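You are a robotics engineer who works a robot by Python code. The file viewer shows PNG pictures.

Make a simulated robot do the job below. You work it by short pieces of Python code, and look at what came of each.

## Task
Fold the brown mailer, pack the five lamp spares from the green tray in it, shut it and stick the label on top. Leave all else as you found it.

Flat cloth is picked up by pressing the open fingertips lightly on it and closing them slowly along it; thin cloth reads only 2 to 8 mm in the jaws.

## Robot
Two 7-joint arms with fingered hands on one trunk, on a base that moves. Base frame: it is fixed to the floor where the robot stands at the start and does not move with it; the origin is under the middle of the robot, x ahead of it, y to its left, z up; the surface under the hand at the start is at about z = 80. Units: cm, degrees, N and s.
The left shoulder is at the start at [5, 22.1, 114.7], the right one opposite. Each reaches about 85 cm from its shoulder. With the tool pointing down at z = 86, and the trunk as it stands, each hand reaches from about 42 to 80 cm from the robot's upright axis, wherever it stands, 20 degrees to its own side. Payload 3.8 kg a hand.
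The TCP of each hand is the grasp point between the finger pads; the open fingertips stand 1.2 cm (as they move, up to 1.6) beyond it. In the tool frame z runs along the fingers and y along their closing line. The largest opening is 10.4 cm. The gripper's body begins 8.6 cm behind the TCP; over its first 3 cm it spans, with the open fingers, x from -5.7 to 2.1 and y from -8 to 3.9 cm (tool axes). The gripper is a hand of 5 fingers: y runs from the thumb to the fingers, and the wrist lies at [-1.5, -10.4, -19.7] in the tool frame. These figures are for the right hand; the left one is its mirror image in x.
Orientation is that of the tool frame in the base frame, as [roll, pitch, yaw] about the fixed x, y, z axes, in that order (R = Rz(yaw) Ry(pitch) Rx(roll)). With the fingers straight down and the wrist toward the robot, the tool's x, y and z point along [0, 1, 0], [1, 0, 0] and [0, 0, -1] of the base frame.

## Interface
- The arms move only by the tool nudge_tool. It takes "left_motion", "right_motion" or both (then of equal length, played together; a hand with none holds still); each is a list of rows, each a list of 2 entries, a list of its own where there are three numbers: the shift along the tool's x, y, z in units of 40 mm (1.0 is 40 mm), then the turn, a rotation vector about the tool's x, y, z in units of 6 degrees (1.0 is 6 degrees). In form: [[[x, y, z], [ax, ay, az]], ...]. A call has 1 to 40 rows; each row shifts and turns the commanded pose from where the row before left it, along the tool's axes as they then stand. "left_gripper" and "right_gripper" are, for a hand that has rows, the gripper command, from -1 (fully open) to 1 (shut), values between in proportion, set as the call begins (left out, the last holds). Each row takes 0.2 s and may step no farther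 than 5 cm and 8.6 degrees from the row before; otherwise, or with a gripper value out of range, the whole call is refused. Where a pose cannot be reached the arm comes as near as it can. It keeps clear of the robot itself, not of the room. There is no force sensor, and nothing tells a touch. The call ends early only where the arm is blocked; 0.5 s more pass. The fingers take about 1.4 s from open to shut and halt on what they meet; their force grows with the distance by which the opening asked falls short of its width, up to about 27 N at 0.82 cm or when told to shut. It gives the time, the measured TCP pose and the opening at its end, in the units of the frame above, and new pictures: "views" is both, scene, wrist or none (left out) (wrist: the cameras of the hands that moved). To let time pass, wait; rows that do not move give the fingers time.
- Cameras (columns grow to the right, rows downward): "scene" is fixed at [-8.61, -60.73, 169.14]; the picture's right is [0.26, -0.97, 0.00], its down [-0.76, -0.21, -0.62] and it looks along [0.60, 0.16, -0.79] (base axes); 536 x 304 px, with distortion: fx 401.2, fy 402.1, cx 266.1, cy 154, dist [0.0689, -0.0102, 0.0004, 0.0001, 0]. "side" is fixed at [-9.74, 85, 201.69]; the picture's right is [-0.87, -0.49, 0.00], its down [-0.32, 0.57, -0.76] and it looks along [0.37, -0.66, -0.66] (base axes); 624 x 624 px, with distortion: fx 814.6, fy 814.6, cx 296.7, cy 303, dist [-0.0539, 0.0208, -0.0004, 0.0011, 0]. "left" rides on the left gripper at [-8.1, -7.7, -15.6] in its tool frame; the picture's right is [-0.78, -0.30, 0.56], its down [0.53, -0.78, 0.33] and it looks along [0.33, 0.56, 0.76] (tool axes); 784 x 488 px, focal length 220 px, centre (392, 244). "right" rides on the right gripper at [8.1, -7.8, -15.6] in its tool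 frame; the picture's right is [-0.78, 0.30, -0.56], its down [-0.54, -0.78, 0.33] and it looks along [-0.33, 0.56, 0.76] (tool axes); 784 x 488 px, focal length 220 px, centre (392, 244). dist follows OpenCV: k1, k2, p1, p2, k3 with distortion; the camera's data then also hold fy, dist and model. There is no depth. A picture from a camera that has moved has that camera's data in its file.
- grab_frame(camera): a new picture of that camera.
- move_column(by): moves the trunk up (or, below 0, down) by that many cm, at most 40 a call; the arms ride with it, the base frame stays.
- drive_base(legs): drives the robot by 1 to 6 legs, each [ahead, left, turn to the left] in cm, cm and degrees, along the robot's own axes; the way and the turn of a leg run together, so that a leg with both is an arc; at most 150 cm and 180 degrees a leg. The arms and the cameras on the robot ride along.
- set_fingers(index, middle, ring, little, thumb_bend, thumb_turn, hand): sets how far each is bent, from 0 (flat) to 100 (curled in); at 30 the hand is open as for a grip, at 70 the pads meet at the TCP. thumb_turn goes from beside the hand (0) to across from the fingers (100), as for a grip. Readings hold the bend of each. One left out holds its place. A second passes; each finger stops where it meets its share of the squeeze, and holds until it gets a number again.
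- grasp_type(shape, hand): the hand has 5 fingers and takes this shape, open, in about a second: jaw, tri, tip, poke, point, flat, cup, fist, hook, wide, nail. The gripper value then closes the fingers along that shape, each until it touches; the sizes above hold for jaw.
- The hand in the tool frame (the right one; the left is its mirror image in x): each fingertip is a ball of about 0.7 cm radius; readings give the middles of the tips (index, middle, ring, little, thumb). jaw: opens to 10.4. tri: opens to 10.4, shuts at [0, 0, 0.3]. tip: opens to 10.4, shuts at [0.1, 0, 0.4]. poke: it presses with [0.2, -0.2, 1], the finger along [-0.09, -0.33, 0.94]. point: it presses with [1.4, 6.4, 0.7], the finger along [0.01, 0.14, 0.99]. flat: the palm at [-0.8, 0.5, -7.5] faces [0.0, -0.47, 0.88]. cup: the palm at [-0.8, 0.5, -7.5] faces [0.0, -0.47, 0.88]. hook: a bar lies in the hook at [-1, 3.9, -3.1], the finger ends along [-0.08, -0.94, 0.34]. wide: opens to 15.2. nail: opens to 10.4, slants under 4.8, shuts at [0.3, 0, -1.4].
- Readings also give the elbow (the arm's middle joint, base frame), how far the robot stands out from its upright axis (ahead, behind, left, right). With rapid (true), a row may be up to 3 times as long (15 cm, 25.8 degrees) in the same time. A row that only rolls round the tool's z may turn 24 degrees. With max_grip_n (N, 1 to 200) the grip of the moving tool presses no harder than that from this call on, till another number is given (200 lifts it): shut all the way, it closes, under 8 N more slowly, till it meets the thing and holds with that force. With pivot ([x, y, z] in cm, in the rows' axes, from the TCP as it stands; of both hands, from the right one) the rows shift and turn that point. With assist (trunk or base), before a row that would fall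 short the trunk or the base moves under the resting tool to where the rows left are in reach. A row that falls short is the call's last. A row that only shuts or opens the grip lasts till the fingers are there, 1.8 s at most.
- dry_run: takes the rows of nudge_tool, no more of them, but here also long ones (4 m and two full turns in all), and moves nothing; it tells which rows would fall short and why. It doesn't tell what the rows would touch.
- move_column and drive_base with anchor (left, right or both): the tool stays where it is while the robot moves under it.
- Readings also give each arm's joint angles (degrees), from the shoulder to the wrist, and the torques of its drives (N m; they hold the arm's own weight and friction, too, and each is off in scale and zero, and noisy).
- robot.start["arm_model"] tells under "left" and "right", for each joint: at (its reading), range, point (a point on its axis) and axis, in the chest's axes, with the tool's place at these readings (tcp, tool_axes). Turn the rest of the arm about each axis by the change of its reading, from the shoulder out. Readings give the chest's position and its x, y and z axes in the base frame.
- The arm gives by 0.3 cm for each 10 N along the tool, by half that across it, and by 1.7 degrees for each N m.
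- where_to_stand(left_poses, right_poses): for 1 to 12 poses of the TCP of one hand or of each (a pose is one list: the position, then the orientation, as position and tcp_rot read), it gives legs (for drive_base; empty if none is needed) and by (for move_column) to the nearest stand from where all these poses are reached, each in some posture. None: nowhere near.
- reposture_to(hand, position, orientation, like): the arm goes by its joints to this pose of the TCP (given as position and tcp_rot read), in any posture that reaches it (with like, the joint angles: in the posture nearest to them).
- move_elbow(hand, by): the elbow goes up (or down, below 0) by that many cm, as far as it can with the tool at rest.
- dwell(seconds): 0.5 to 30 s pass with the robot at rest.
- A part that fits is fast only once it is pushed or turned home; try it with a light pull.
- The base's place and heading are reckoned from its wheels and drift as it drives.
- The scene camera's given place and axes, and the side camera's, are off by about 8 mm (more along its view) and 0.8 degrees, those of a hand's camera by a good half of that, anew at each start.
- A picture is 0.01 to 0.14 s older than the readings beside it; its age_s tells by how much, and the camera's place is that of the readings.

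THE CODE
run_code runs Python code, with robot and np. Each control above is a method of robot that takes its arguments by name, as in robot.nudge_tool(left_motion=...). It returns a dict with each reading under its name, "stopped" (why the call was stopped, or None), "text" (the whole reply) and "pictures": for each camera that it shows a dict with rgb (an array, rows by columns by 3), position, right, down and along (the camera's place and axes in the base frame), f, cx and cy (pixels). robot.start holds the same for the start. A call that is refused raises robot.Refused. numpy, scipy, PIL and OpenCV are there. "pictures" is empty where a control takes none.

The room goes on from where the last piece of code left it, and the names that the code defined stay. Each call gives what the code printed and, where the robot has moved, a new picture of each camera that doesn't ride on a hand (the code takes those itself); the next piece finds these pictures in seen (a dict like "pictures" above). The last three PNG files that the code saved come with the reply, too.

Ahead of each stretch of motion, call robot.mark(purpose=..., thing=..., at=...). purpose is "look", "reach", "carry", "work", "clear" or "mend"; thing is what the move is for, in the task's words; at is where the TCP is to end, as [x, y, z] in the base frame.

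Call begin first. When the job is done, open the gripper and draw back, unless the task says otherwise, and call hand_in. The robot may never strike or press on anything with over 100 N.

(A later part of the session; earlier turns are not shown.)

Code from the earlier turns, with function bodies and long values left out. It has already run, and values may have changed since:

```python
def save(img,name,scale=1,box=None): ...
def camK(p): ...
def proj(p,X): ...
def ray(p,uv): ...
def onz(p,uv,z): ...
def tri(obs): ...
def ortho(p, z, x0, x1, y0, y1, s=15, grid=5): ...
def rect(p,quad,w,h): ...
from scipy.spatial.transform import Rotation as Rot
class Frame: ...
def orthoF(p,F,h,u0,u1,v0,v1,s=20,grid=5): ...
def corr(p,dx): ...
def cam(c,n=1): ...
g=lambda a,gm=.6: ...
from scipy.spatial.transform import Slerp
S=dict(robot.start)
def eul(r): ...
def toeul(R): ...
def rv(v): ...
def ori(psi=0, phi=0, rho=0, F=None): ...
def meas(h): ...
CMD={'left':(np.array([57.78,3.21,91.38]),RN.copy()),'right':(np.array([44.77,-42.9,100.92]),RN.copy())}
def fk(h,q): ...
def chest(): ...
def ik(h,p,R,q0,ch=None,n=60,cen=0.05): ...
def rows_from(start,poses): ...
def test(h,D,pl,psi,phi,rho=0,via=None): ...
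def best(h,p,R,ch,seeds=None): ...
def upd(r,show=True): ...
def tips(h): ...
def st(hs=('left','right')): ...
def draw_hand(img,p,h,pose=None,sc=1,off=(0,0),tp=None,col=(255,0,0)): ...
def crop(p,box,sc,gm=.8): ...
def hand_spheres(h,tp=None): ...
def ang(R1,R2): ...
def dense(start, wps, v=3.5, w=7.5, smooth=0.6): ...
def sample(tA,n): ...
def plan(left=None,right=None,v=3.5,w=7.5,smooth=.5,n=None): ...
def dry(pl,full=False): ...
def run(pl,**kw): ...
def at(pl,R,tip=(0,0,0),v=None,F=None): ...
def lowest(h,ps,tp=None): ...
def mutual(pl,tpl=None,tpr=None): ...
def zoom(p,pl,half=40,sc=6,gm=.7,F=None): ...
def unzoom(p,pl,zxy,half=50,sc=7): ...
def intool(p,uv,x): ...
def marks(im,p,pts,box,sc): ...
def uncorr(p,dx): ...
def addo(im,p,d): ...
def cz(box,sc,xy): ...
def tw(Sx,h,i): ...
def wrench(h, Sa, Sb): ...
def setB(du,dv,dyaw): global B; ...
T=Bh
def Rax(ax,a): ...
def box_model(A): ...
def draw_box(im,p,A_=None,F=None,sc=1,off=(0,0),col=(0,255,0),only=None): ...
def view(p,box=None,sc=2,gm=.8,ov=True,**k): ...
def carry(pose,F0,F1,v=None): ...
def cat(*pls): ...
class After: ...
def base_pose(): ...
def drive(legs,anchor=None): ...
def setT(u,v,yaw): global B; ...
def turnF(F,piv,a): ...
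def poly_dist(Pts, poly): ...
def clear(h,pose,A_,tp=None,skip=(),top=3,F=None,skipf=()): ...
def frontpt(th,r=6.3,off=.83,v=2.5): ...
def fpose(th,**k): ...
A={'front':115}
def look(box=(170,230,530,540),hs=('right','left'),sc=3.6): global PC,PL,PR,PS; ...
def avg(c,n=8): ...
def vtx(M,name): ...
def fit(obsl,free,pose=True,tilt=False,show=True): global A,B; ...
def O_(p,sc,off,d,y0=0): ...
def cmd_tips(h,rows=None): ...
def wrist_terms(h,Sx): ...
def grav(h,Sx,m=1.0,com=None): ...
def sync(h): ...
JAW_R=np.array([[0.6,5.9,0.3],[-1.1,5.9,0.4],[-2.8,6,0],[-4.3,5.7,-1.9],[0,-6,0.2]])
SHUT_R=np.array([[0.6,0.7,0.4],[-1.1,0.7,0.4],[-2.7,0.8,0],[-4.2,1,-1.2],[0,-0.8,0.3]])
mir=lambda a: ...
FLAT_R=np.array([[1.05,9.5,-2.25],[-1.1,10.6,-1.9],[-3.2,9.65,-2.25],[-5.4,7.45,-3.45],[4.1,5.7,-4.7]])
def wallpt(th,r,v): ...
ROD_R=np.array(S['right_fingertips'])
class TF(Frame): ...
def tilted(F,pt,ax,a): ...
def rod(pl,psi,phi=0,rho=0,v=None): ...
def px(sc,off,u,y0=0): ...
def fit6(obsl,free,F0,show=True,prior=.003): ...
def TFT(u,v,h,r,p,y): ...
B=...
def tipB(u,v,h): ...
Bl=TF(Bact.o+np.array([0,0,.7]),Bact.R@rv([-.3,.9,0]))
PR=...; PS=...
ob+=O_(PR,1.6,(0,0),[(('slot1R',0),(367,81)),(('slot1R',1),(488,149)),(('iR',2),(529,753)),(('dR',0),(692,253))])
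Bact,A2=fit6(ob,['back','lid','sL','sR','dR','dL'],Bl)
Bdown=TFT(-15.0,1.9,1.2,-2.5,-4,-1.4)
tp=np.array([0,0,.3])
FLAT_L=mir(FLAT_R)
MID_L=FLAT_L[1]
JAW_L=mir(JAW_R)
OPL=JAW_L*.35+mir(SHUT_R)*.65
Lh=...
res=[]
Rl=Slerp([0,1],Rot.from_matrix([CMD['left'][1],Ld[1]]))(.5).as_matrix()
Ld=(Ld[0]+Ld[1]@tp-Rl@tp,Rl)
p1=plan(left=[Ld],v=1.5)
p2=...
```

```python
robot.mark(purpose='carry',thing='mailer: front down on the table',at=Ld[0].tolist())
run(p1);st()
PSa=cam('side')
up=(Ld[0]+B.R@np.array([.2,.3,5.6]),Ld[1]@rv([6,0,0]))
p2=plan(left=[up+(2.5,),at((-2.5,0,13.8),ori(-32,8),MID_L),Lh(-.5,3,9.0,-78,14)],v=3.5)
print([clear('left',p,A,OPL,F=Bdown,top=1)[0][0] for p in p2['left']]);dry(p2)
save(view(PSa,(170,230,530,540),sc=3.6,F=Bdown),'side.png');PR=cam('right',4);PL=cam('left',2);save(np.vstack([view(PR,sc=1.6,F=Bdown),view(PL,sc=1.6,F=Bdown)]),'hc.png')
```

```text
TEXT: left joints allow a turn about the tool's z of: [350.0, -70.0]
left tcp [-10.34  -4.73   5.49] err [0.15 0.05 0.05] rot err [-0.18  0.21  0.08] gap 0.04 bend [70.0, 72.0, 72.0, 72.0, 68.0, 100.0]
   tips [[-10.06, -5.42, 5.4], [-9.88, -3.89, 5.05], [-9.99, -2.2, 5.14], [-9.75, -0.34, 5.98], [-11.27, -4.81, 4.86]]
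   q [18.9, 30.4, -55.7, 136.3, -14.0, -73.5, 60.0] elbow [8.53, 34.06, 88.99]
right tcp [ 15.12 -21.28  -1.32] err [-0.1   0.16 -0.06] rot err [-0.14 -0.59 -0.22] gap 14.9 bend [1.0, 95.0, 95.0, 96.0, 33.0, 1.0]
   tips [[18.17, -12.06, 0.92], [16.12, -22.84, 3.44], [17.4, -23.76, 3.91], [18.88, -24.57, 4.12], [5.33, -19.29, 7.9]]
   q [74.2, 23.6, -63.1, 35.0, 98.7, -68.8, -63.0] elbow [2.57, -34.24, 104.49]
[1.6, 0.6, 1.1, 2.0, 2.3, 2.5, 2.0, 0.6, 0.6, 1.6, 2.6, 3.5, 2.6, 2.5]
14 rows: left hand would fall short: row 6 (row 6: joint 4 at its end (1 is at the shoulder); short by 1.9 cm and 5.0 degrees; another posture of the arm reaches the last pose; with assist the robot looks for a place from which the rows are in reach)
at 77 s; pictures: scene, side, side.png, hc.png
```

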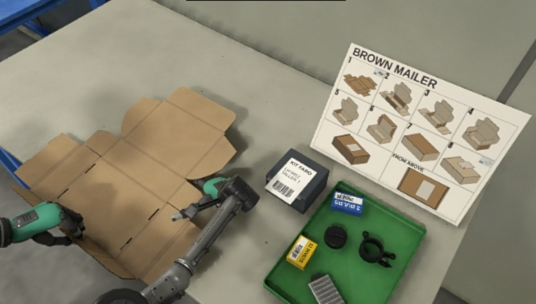

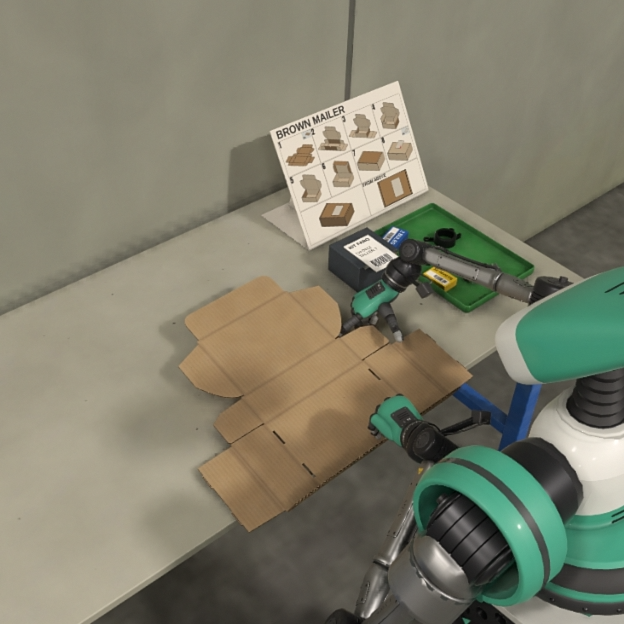

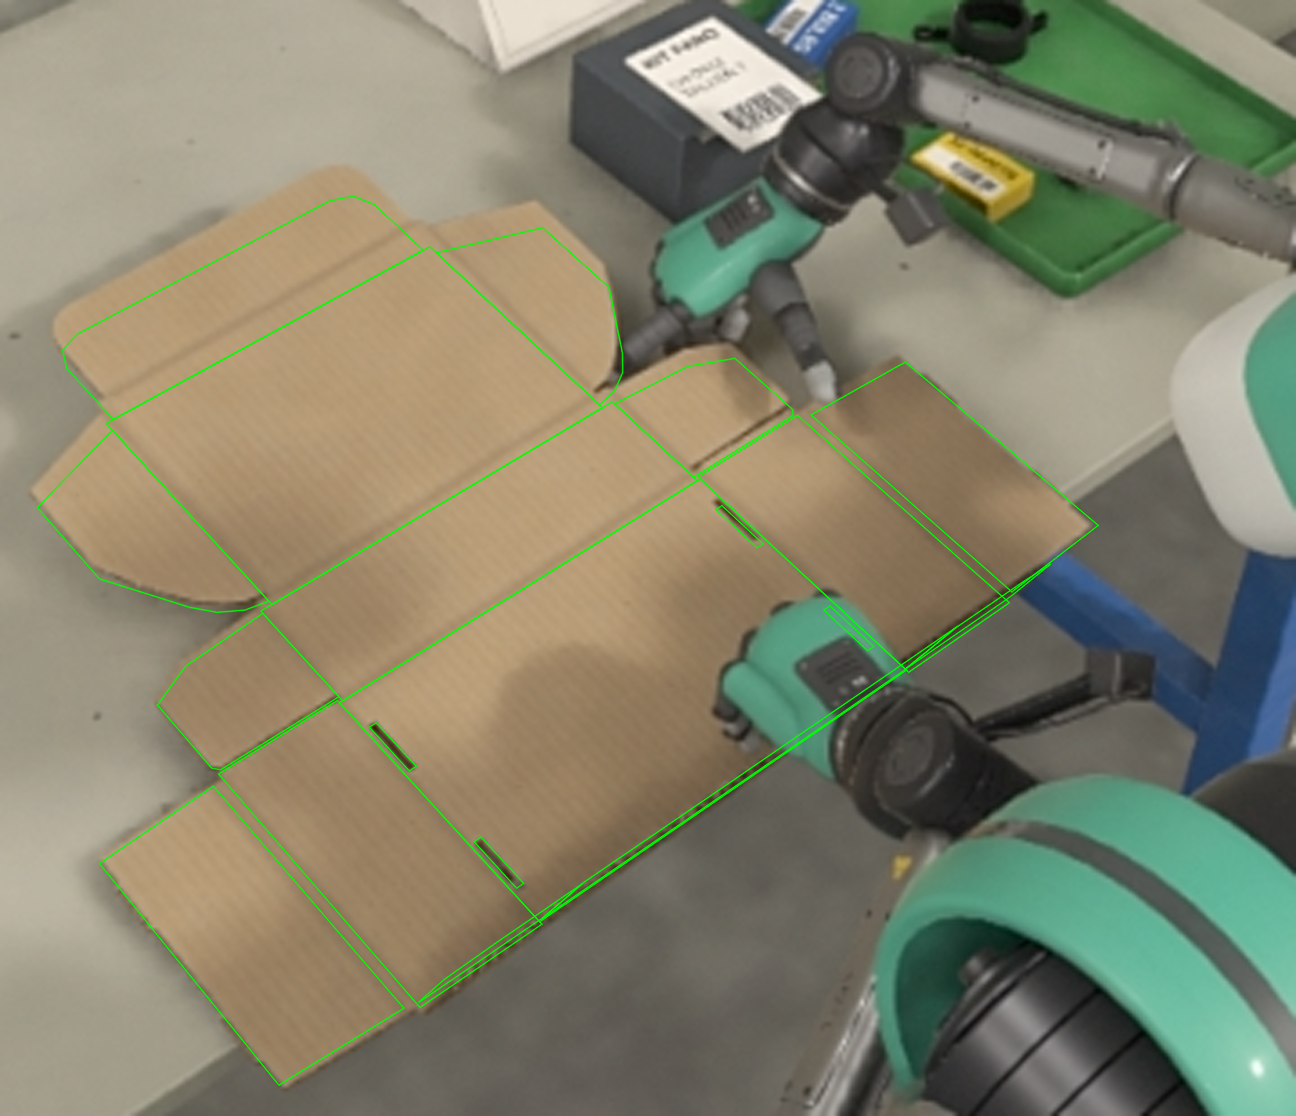

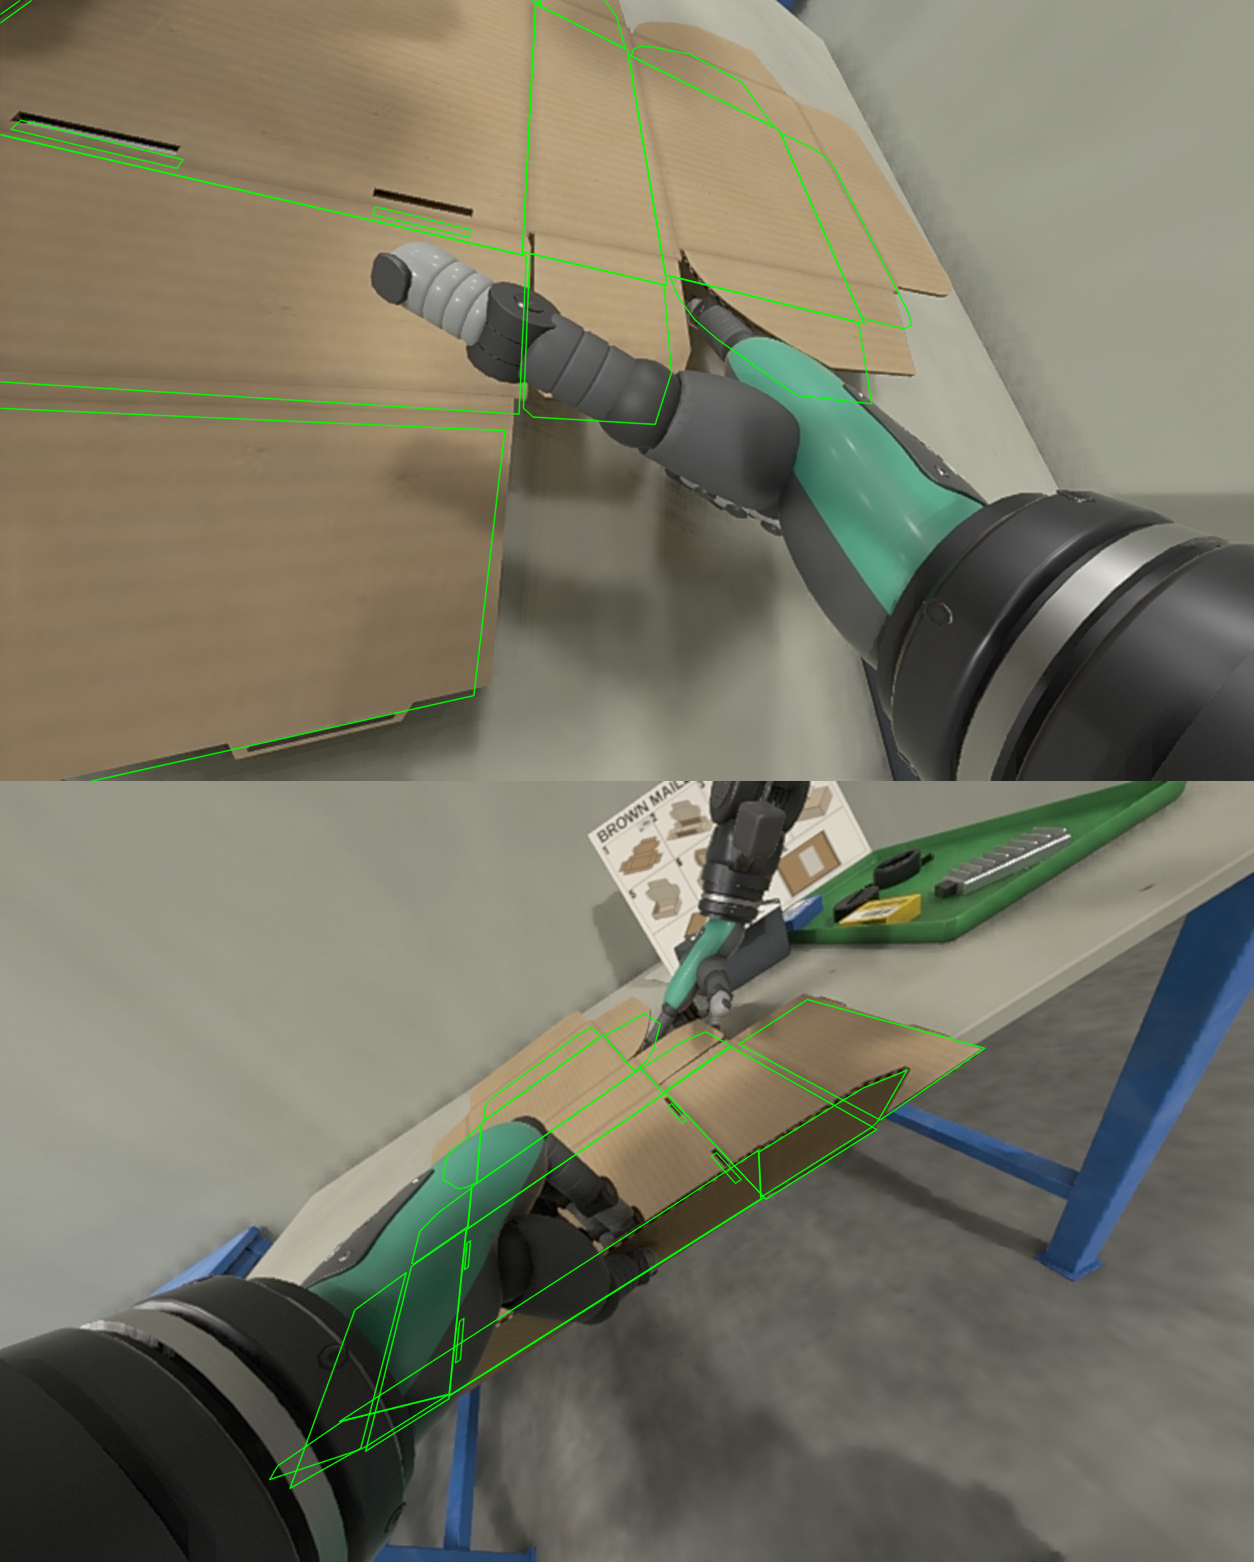

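```python
for dphi,ph2,ps2 in[(6,3,-30),(9,0,-30),(12,-3,-28)]:
    up=(Ld[0]+B.R@np.array([.2,.3,5.4]),Ld[1]@rv([dphi,0,0]))
    p2=plan(left=[up+(2.5,),at((-2.2,-1,12.5),ori(ps2,ph2),MID_L),Lh(-.5,3,9.0,-78,14)],v=3.5)
    c=[clear('left',p,A,OPL,F=Bdown,top=1)[0][0] for p in p2['left']];print(c)
    if dry(p2) and min(c)>0.3: break
else: p2=None
if p2:
    robot.mark(purpose='reach',thing="mailer's base, to hold it down",at=p2['left'][-1][0].tolist())
    run({'left':[CMD['left']]},left_gripper=0.25)
    run(p2)
    upd(robot.grasp_type(shape='flat',hand='left'));st()
    B_=B;B=Bdown;look();B=B_
```

```text
[1.5, 0.6, 1.2, 1.9, 2.2, 2.4, 1.7, 0.3, 0.5, 1.5, 2.6, 3.4, 2.6, 2.5]
14 rows: every row is in reach
[1.6, 0.7, 1.0, 2.1, 2.5, 2.8, 2.6, 1.5, 0.5, 1.0, 1.9, 2.8, 3.4, 2.6, 2.5]
15 rows: every row is in reach
TEXT: left joints allow a turn about the tool's z of: [350.0, -70.0]
TEXT: left joints allow a turn about the tool's z of: [140.0, -130.0]
left tcp [-3.57 12.52  4.73] err [0.05 0.14 0.14] rot err [-0.    0.   -0.17] gap 9.59 bend [4.0, 1.0, 3.0, 4.0, 33.0, 9.0]
   tips [[-2.92, 3.9, 8.88], [-0.52, 3.25, 8.79], [1.26, 4.73, 9.0], [2.96, 7.43, 9.65], [-7.21, 7.55, 10.49]]
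   q [28.9, 47.6, -23.9, 104.5, 93.0, -70.0, -55.2] elbow [14.4, 40.58, 96.44]
right tcp [ 15.14 -21.25  -1.31] err [-0.08  0.19 -0.05] rot err [-0.14 -0.59 -0.22] gap 14.99 bend [0.0, 95.0, 95.0, 96.0, 34.0, 1.0]
   tips [[18.4, -12.12, 0.98], [16.14, -22.81, 3.45], [17.42, -23.73, 3.92], [18.9, -24.54, 4.13], [5.35, -19.26, 7.91]]
   q [74.2, 23.4, -63.1, 34.6, 98.7, -68.9, -63.2] elbow [2.57, -34.24, 104.49]
at 83 s; pictures: scene, side, hc.png, side.png
```

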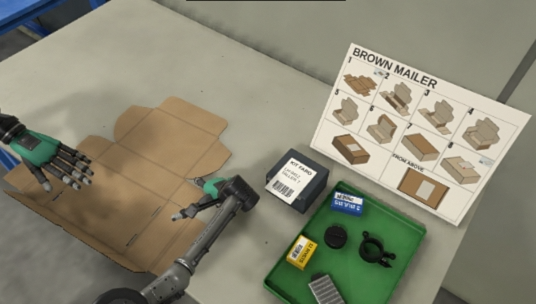

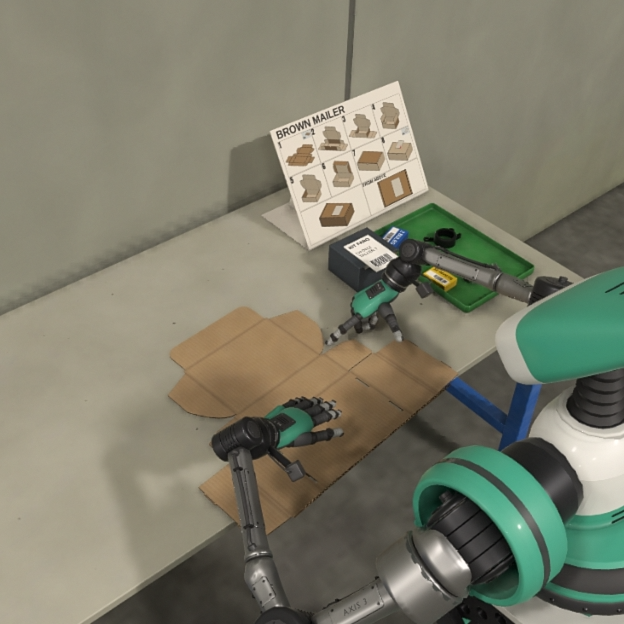

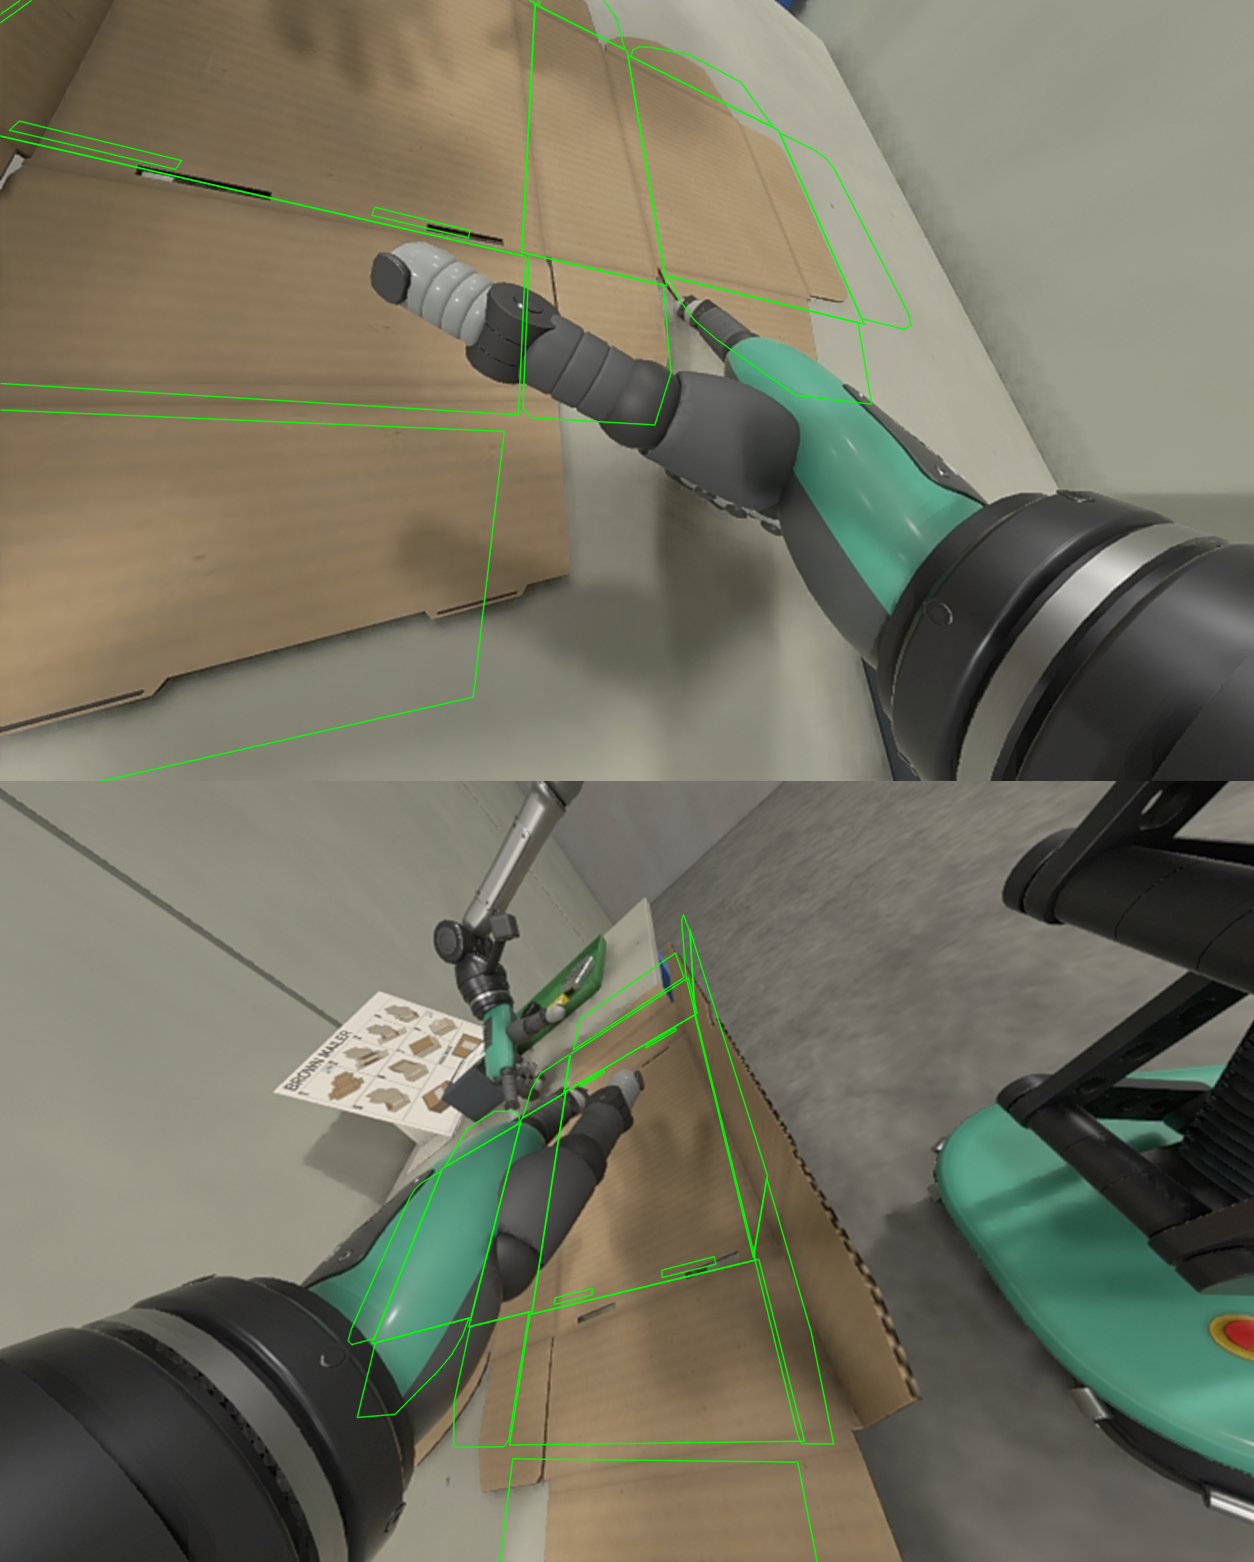

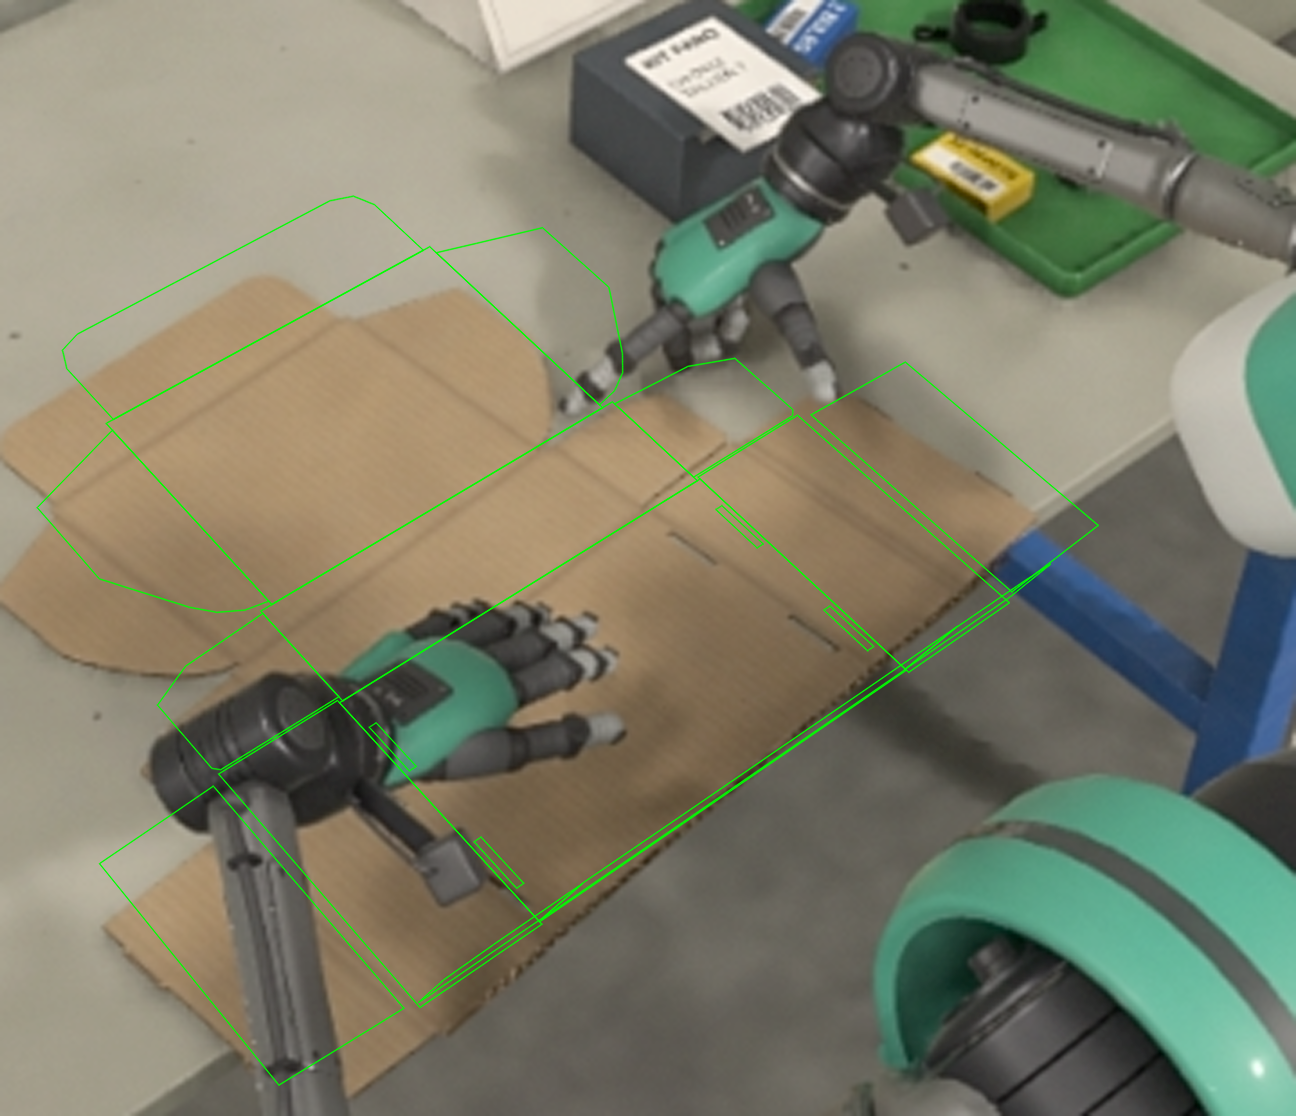

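```python
setT(-15,3.5,7)
ob=O_(PS,3.6,(170,230),[(('slot1R',1),(669,533)),(('slot1R',0),(716,564)),(('slot-1R',0),(789,616)),(('slot-1R',1),(838,650)),(('iL',2),(104,929)),(('iL',3),(352,1094)),(('iR',3),(1036,517)),(('dR',5),(460,288))])
ob+=O_(PR,1.6,(0,0),[(('slot1R',0),(427,227)),(('slot1R',1),(502,242)),(('slot-1R',0),(271,196)),(('slot-1R',1),(137,171)),(('iR',2),(570,574)),(('dR',0),(658,269)),(('dR',6),(808,297))])
ob+=O_(PL,1.6,(0,0),[(('slot1L',1),(578,1319)),(('slot1L',0),(615,1305)),(('eFL',3),(921,1396)),(('eBL',3),(481,1492))],781)
fit(ob,['front'])
print({k:v for k,v in S.items() if 'stand' in k or 'trunk' in k or 'chest' in k})
look()
for v in(-25,-12,0,3,8,12,25):
    a=T.l(B.w([0,v,0]));print(v,round((-19.3-a[0])/np.cos(np.radians(B.yaw-T.yaw)),1),end=' | ')
```

```text
box in T [-14.9    3.02   0.  ] yaw 5.85 {'front': 65.9} resid [ 0.5  0.3  0.8  0.8  1.9 12.4  1.6  1.3  2.3  2.1  3.1  2.8  1.3  1.   2.2  5.   3.7  9.1  7.5]
{'trunk travel left (down, up)': [-22.5, 23.1], 'stands out': [71.7, 32.8, 50.8, 38.0], 'chest position': [-13.95, 5.55, 115.26], 'chest axes': [[0.9224, -0.3598, -0.1407], [0.3634, 0.9316, 0.0], [0.1311, -0.0511, 0.99]]}
-25 -7.0 | -12 -5.6 | 0 -4.4 | 3 -4.1 | 8 -3.6 | 12 -3.2 | 25 -1.9 |
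at 83 s; pictures: hc.png, side.png
```

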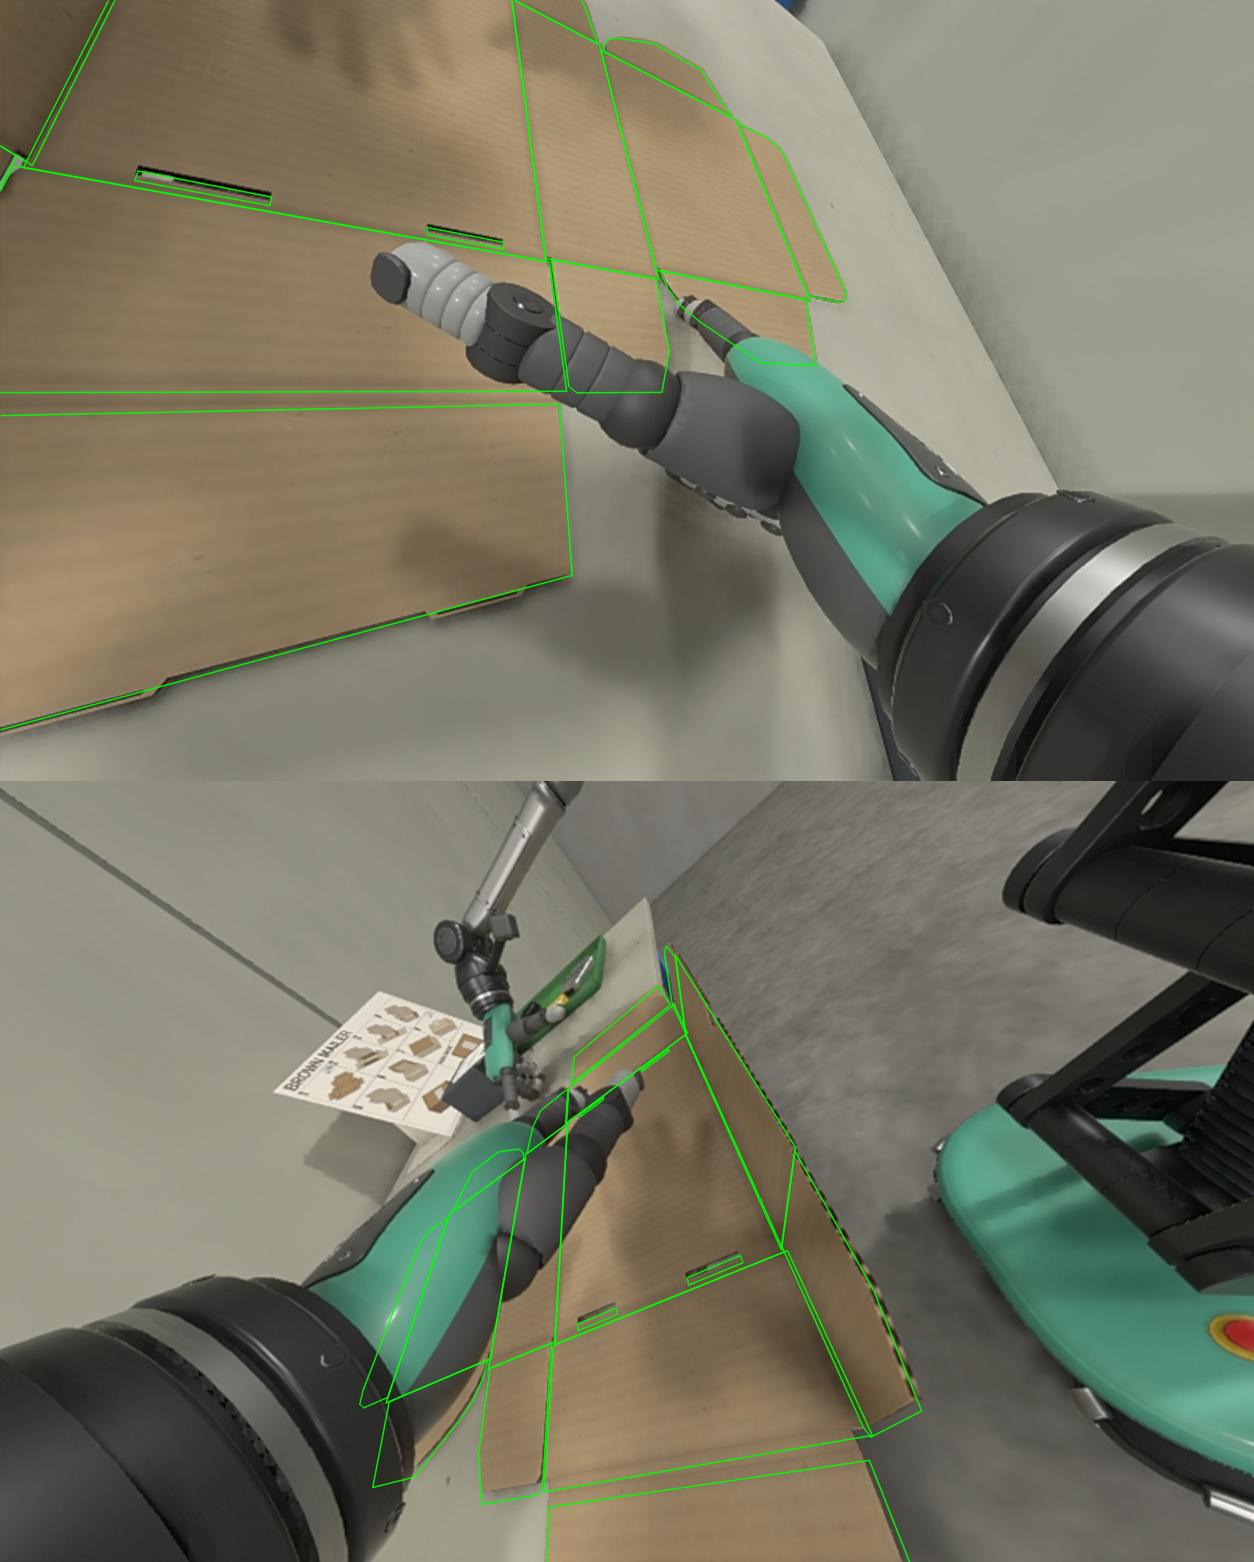

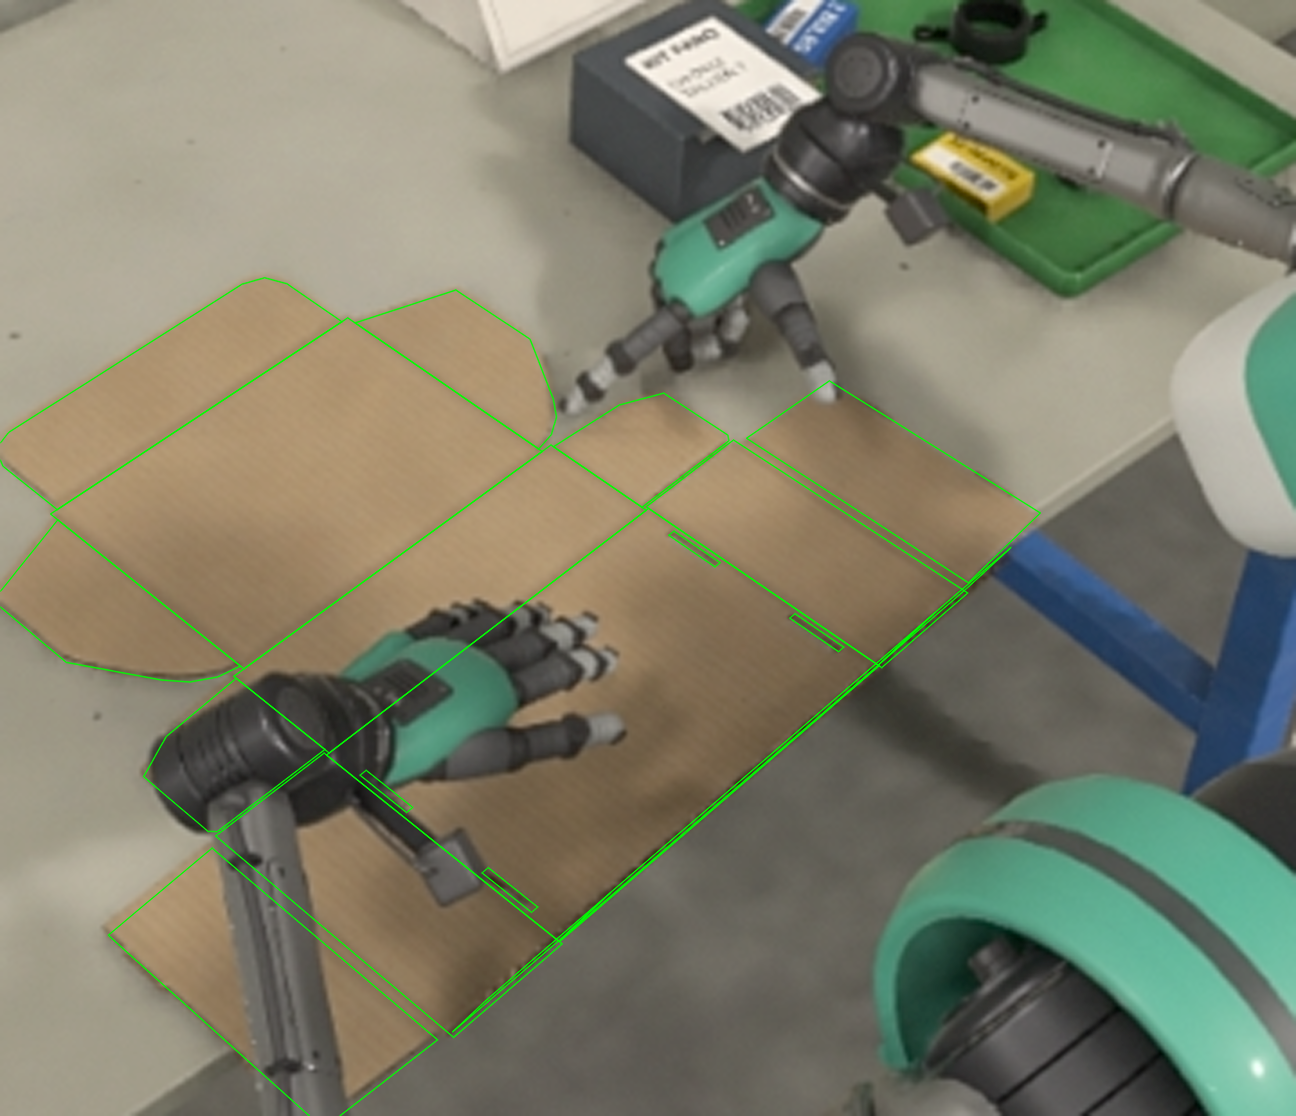

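```python
PS=cam('side',4);PC=cam('scene',4)
save(np.hstack([crop(PS,(320,215,420,300),8),crop(PC,(250,135,350,220),8)]),'z1.png')
```

```text
at 83 s; pictures: z1.png
```

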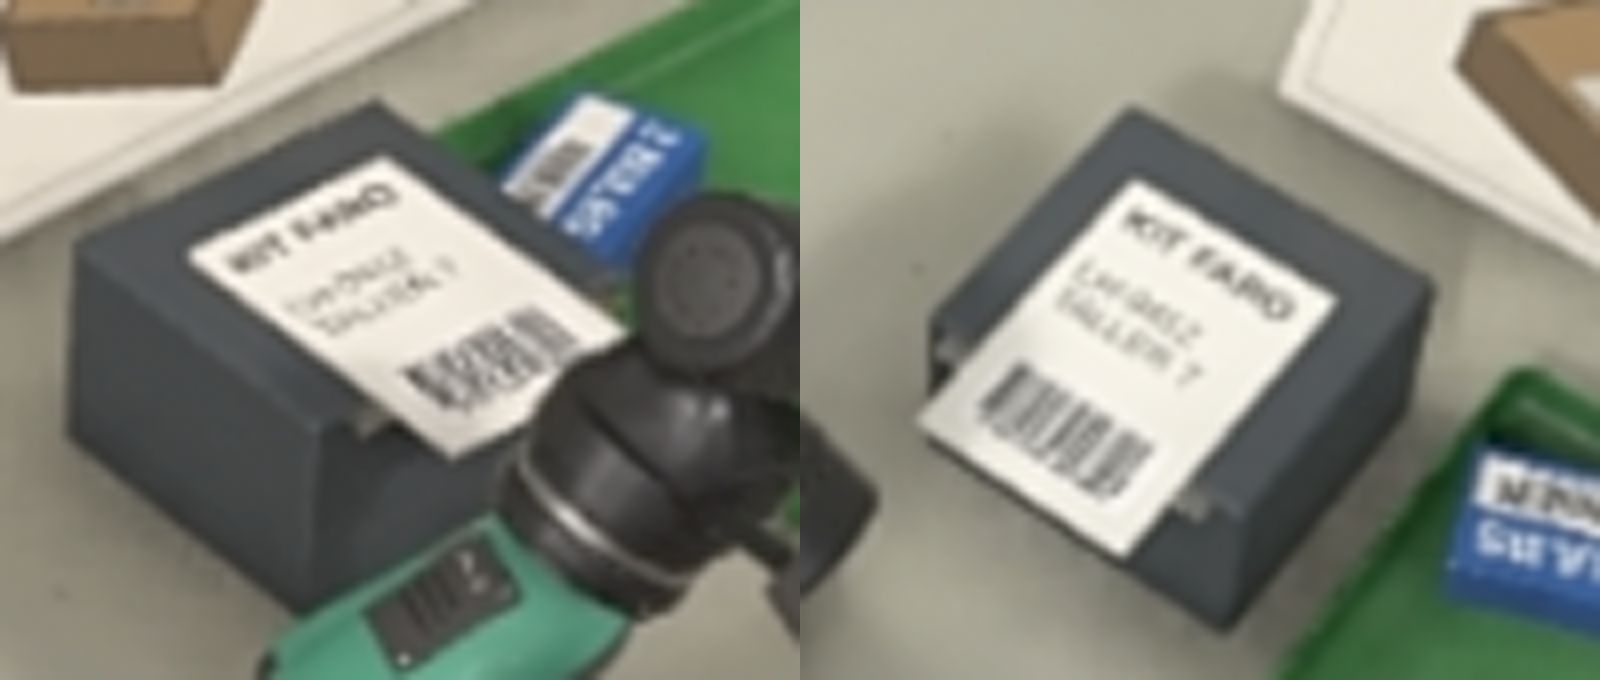

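```python
def t2(a,b): 
    X,e=tri([(PS,px(8,(320,215),a)),(PC,px(8,(250,135),(b[0]-800,b[1])))]);return T.l(X).round(2),np.round(e[0],2)
LAB={}
for n,a,b in[('lab far left',(188,254),(1131,178)),('lab far right',(386,156),(1338,295)),('lab near left',(454,458),(916,419)),('disp far left',(76,245),(1131,104)),('disp far right',(377,98),(1435,281)),('disp near left',(316,428),(930,320))]:
    LAB[n]=t2(a,b)[0];print(n,t2(a,b))
hl=np.mean([LAB[k][2] for k in LAB if k.startswith('lab')])
print('lab near right',T.l(onz(PC,px(8,(250,135),(1127-800,558)),80+hl)),'disp near right',T.l(onz(PC,px(8,(250,135),(1246-800,506)),80+hl)),'bottom',T.l(onz(PC,px(8,(250,135),(1222-800,633)),80)))
TPL=np.array(S['left_fingertips']);print(TPL,FLAT_L)
def see(a):  # blank tipped by a about the table edge
    p=B.l(T.w([-19.3,0,0]));ax=B.R.T@T.R@np.array([0,-1.,0]);return tilted(B,p,ax,a)
print(T.l(see(15).w([19,-12,0])))
THF=FLAT_L[4]
for phi,rho in[(16,24),(20,22),(22,20),(24,18),(20,26)]:
    for a in(14,):
        F=see(a);p=at((-6.9,7,.95),ori(-82,phi,rho),THF,F=F)
        print(phi,rho,a,clear('left',p,A,FLAT_L,F=F,top=6),lowest('left',[p],FLAT_L),F.l(FLAT_L@p[1].T+p[0]).round(1).tolist())
```

```text
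lab far left (array([ 19.95, -29.23,   7.74]), np.float64(0.03))
lab far right (array([ 19.9 , -36.96,   7.74]), np.float64(0.09))
lab near left (array([  8.69, -29.01,   7.42]), np.float64(0.06))
disp far left (array([ 22.73, -27.38,   7.33]), np.float64(0.04))
disp far right (array([ 22.38, -39.  ,   7.46]), np.float64(0.05))
disp near left (array([ 12.11, -27.08,   7.23]), np.float64(0.05))
lab near right [[  8.42 -36.88   7.63]] disp near right [[ 11.97 -38.72   7.63]] bottom [[ 11.94 -38.57   0.  ]]
[[-1.13  9.32 -1.95]
 [ 1.09 10.4  -1.59]
 [ 3.13  9.4  -2.06]
 [ 5.35  7.33 -3.24]
 [-4.58  5.39 -4.59]] [[-1.05  9.5  -2.25]
 [ 1.1  10.6  -1.9 ]
 [ 3.2   9.65 -2.25]
 [ 5.4   7.45 -3.45]
 [-4.1   5.7  -4.7 ]]
[ 4.38 -6.99  6.35]
16 24 14 [(-0.7, 'base', 'middle'), (-0.7, 'base', 'index'), (-0.2, 'base', 'ring'), (0.0, 'base', 'thumb'), (0.8, 'base', 'little'), (0.9, 'front', 'thumb')] [(-0.6, 'thumb')] [[-2.7, 3.6, -0.1], [-0.4, 3.0, 0.2], [1.4, 4.5, 0.7], [2.8, 7.3, 1.7], [-6.9, 7.0, 1.0]]
20 22 14 [(-0.7, 'base', 'index'), (-0.6, 'base', 'middle'), (-0.2, 'base', 'ring'), (0.0, 'base', 'thumb'), (0.6, 'base', 'little'), (0.8, 'sL', 'thumb')] [(-0.6, 'thumb')] [[-2.7, 3.6, 0.1], [-0.4, 3.0, 0.3], [1.4, 4.5, 0.7], [2.8, 7.4, 1.5], [-6.9, 7.0, 1.0]]
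22 20 14 [(-0.7, 'base', 'index'), (-0.6, 'base', 'middle'), (-0.4, 'base', 'ring'), (-0.0, 'base', 'thumb'), (0.3, 'base', 'little'), (0.5, 'sL', 'thumb')] [(-0.6, 'thumb')] [[-2.7, 3.6, 0.1], [-0.4, 3.0, 0.3], [1.4, 4.5, 0.5], [2.8, 7.4, 1.2], [-6.9, 7.0, 0.9]]
24 18 14 [(-0.7, 'base', 'index'), (-0.6, 'base', 'middle'), (-0.5, 'base', 'ring'), (0.0, 'base', 'thumb'), (0.0, 'base', 'little'), (0.3, 'sL', 'thumb')] [(-0.6, 'thumb')] [[-2.8, 3.5, 0.1], [-0.4, 2.9, 0.3], [1.4, 4.5, 0.4], [2.8, 7.4, 0.9], [-6.9, 7.0, 1.0]]
20 26 14 [(-0.6, 'base', 'index'), (-0.2, 'base', 'middle'), (0.0, 'base', 'thumb'), (0.3, 'base', 'ring'), (0.8, 'eFL', 'flange'), (0.9, 'sL', 'thumb')] [(-0.6, 'thumb')] [[-2.6, 3.7, 0.3], [-0.3, 3.2, 0.7], [1.4, 4.7, 1.2], [2.7, 7.6, 2.1], [-6.9, 7.0, 1.0]]
at 83 s; pictures: none, as the robot has not moved
```

```python
OBST={'disp':([12,-38.9,0],[22.7,-27.1,7.4]),'label':([8.4,-37,7.3],[20,-29,7.8]),'tray':([-7,-64,0],[29,-39.5,3.0]),'table':([-19.3,-70,-3],[50,90,0])}
def obst(h,pose,tp=None,which=('disp','label','tray')):
    C,r,nm=hand_spheres(h,tp);W=T.l(C@pose[1].T+pose[0]);o=[]
    for k in which:
        lo,hi=map(np.array,OBST[k]);d=np.linalg.norm(np.maximum(0,np.maximum(lo-W,W-hi)),axis=1)-r;i=d.argmin();o.append((round(float(d[i]),1),k,nm[i]))
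    return sorted(o)
F=see(17)
for psi,phi,rho in[(-85,18,38),(-90,18,38),(-90,22,36),(-95,20,38),(-90,20,42)]:
    p=at((-6.9,7,.95),ori(psi,phi,rho),THF,F=F)
    print(psi,phi,rho,clear('left',p,A,FLAT_L,F=F,top=6),F.l(FLAT_L@p[1].T+p[0]).round(1).tolist())
A3=dict(A,back=-3,lid=-2)
for o in[(78,-1,3),(84,-1,2),(88,-1,0)]:
    for v in(-17.3,-10.3):
        p=rod((18.6,v,1.1),*o);print(o,v,clear('right',p,A3,ROD_R,F=F,top=4),obst('right',p,ROD_R)[0],lowest('right',[p],ROD_R))
print(B.l(tips('right')))
```

```text
-85 18 38 [(-0.2, 'base', 'index'), (-0.0, 'base', 'thumb'), (0.5, 'base', 'middle'), (0.6, 'eFL', 'flange'), (0.9, 'front', 'thumb'), (1.1, 'eFL', 'palm')] [[-2.6, 3.7, 0.7], [-0.3, 3.1, 1.4], [1.3, 4.6, 2.2], [2.5, 7.4, 3.5], [-6.9, 7.0, 0.9]]
-90 18 38 [(-0.1, 'base', 'index'), (-0.0, 'base', 'thumb'), (0.6, 'base', 'middle'), (0.9, 'front', 'thumb'), (1.1, 'sL', 'thumb'), (1.2, 'eFL', 'flange')] [[-2.8, 3.4, 0.8], [-0.6, 2.6, 1.5], [1.1, 4.0, 2.2], [2.5, 6.7, 3.5], [-6.9, 7.0, 0.9]]
-90 22 36 [(-0.0, 'base', 'index'), (-0.0, 'base', 'thumb'), (0.7, 'base', 'middle'), (0.7, 'sL', 'thumb'), (0.9, 'front', 'thumb'), (0.9, 'eFL', 'flange')] [[-2.8, 3.4, 0.9], [-0.6, 2.7, 1.6], [1.2, 4.1, 2.2], [2.6, 7.0, 3.2], [-6.9, 7.0, 0.9]]
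-95 20 38 [(-0.0, 'base', 'thumb'), (0.1, 'base', 'index'), (0.8, 'sL', 'thumb'), (0.8, 'base', 'middle'), (0.9, 'front', 'thumb'), (1.5, 'base', 'ring')] [[-3.1, 3.1, 1.0], [-1.0, 2.2, 1.7], [0.9, 3.5, 2.4], [2.5, 6.2, 3.5], [-6.9, 7.0, 0.9]]
-90 20 42 [(-0.0, 'base', 'thumb'), (0.2, 'base', 'index'), (0.4, 'eFL', 'flange'), (0.9, 'front', 'thumb'), (1.0, 'sL', 'thumb'), (1.1, 'base', 'middle')] [[-2.7, 3.5, 1.2], [-0.6, 2.8, 2.0], [1.1, 4.2, 2.9], [2.3, 7.1, 4.1], [-6.9, 7.0, 0.9]]
(78, -1, 3) -17.3 [(1.8, 'iR', 'thumb'), (4.2, 'eBR', 'index'), (4.5, 'dR', 'index'), (4.9, 'eBR', 'palm')] (1.6, 'label', 'palm') [(0.4, 'index')]
(78, -1, 3) -10.3 [(-0.1, 'dR', 'palm'), (0.7, 'eBR', 'thumb'), (1.0, 'dR', 'middle'), (1.0, 'dR', 'index')] (5.2, 'label', 'flange') [(0.4, 'index')]
(84, -1, 2) -17.3 [(1.8, 'iR', 'thumb'), (4.4, 'eBR', 'index'), (4.5, 'dR', 'index'), (5.4, 'eBR', 'palm')] (1.6, 'disp', 'palm') [(0.4, 'index')]
(84, -1, 2) -10.3 [(-0.5, 'dR', 'palm'), (0.9, 'dR', 'middle'), (1.0, 'eBR', 'thumb'), (1.0, 'dR', 'index')] (5.1, 'disp', 'flange') [(0.4, 'index')]
(88, -1, 0) -17.3 [(1.9, 'iR', 'thumb'), (4.5, 'dR', 'index'), (4.6, 'eBR', 'index'), (5.3, 'dR', 'palm')] (1.7, 'disp', 'palm') [(0.4, 'index')]
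(88, -1, 0) -10.3 [(-0.8, 'dR', 'palm'), (0.9, 'dR', 'middle'), (1.0, 'dR', 'index'), (1.0, 'dR', 'little')] (5.0, 'disp', 'flange') [(0.4, 'index')]
[[ 16.62 -15.46   0.98]
 [ 13.03 -25.78   3.45]
 [ 14.18 -26.85   3.92]
 [ 15.54 -27.84   4.13]
 [  2.77 -20.89   7.91]]
at 83 s; pictures: none, as the robot has not moved
```

```python
robot.mark(purpose='mend',thing='mailer: stand nearer to reach behind its lid',at=CMD['right'][0].tolist())
drive([[9,0,0]],'both');sync('left');sync('right');st()
Rt=ori(-95,20,43)
F=see(14)
pT=F.l(B.w([0,0,0]))
def thp(a,dz=0,R=Rt): 
    w=see(a).w([-6.9,7,.95])+np.array([0,0,dz]);return (w-R@THF,R)
pl=plan(left=[thp(0,2.0),thp(0,0)+(1.0,),thp(14,-.45)+(.45,)],right=[rod((17.6,-16.8,1.6),68,-1,4),rod((18.6,-17.3,1.1),78,-1,3)],v=2.5)
print([clear('left',p,A,FLAT_L,top=1)[0] for p in pl['left']])
print([(clear('right',p,A,ROD_R,top=1)[0],obst('right',p,ROD_R)[0][0]) for p in pl['right']])
dry(pl)
```

```text
base [-6.37, 2.79, -21.5] in T [-55.2   -0.44   0.  ]
sync left dp [ 0.08  0.11 -0.01] dang 0.08 norms 1.0 1.0
sync right dp [-0.09  0.23 -0.05] dang 0.66 norms 0.999 1.0
left tcp [-2.01 11.75  4.41] err [ 0.05  0.01 -0.17] rot err [ 0.02  0.03 -0.08] gap 0.03 bend [1.0, 2.0, 0.0, 0.0, 70.0, 0.0]
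   tips [[-2.51, 3.05, 8.78], [-0.16, 2.36, 8.11], [1.99, 3.23, 9.06], [4.04, 5.67, 9.78], [-5.68, 7.08, 10.29]]
   q [7.2, 59.9, -13.2, 123.8, 95.6, -60.5, -52.4] elbow [17.56, 43.7, 99.56]
right tcp [ 12.25 -24.1   -1.36] err [ 0.05 -0.03 -0.05] rot err [ 0.    0.17 -0.1 ] gap 14.99 bend [0.0, 95.0, 95.0, 96.0, 34.0, 1.0]
   tips [[16.64, -15.45, 0.92], [13.06, -25.77, 3.4], [14.21, -26.84, 3.87], [15.57, -27.83, 4.08], [2.81, -20.88, 7.88]]
   q [63.2, 46.1, -64.4, 76.4, 96.8, -61.4, -44.9] elbow [0.81, -44.6, 102.98]
[(5.7, 'front', 'thumb'), (5.1, 'front', 'thumb'), (4.3, 'front', 'thumb'), (3.6, 'front', 'thumb'), (2.9, 'front', 'thumb'), (2.2, 'front', 'thumb'), (0.8, 'eFL', 'flange'), (-0.0, 'eFL', 'flange'), (-0.5, 'eFL', 'flange'), (-0.8, 'eFL', 'flange'), (-1.0, 'eFL', 'flange'), (-1.1, 'eFL', 'flange'), (-1.1, 'eFL', 'flange')]
[((0.6, 'eBR', 'index'), 5.5), ((0.7, 'eBR', 'index'), 5.3), ((0.8, 'dR', 'index'), 5.0), ((0.9, 'dR', 'index'), 4.4), ((1.1, 'dR', 'index'), 3.8), ((1.2, 'dR', 'index'), 3.1), ((1.2, 'dR', 'index'), 2.5), ((1.2, 'dR', 'index'), 2.1), ((1.1, 'dR', 'index'), 1.8), ((1.1, 'dR', 'index'), 1.7), ((1.0, 'dR', 'index'), 1.7), ((1.0, 'dR', 'index'), 1.6), ((1.0, 'dR', 'index'), 1.6)]
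13 rows: every row is in reach
at 86 s; pictures: scene, side
```

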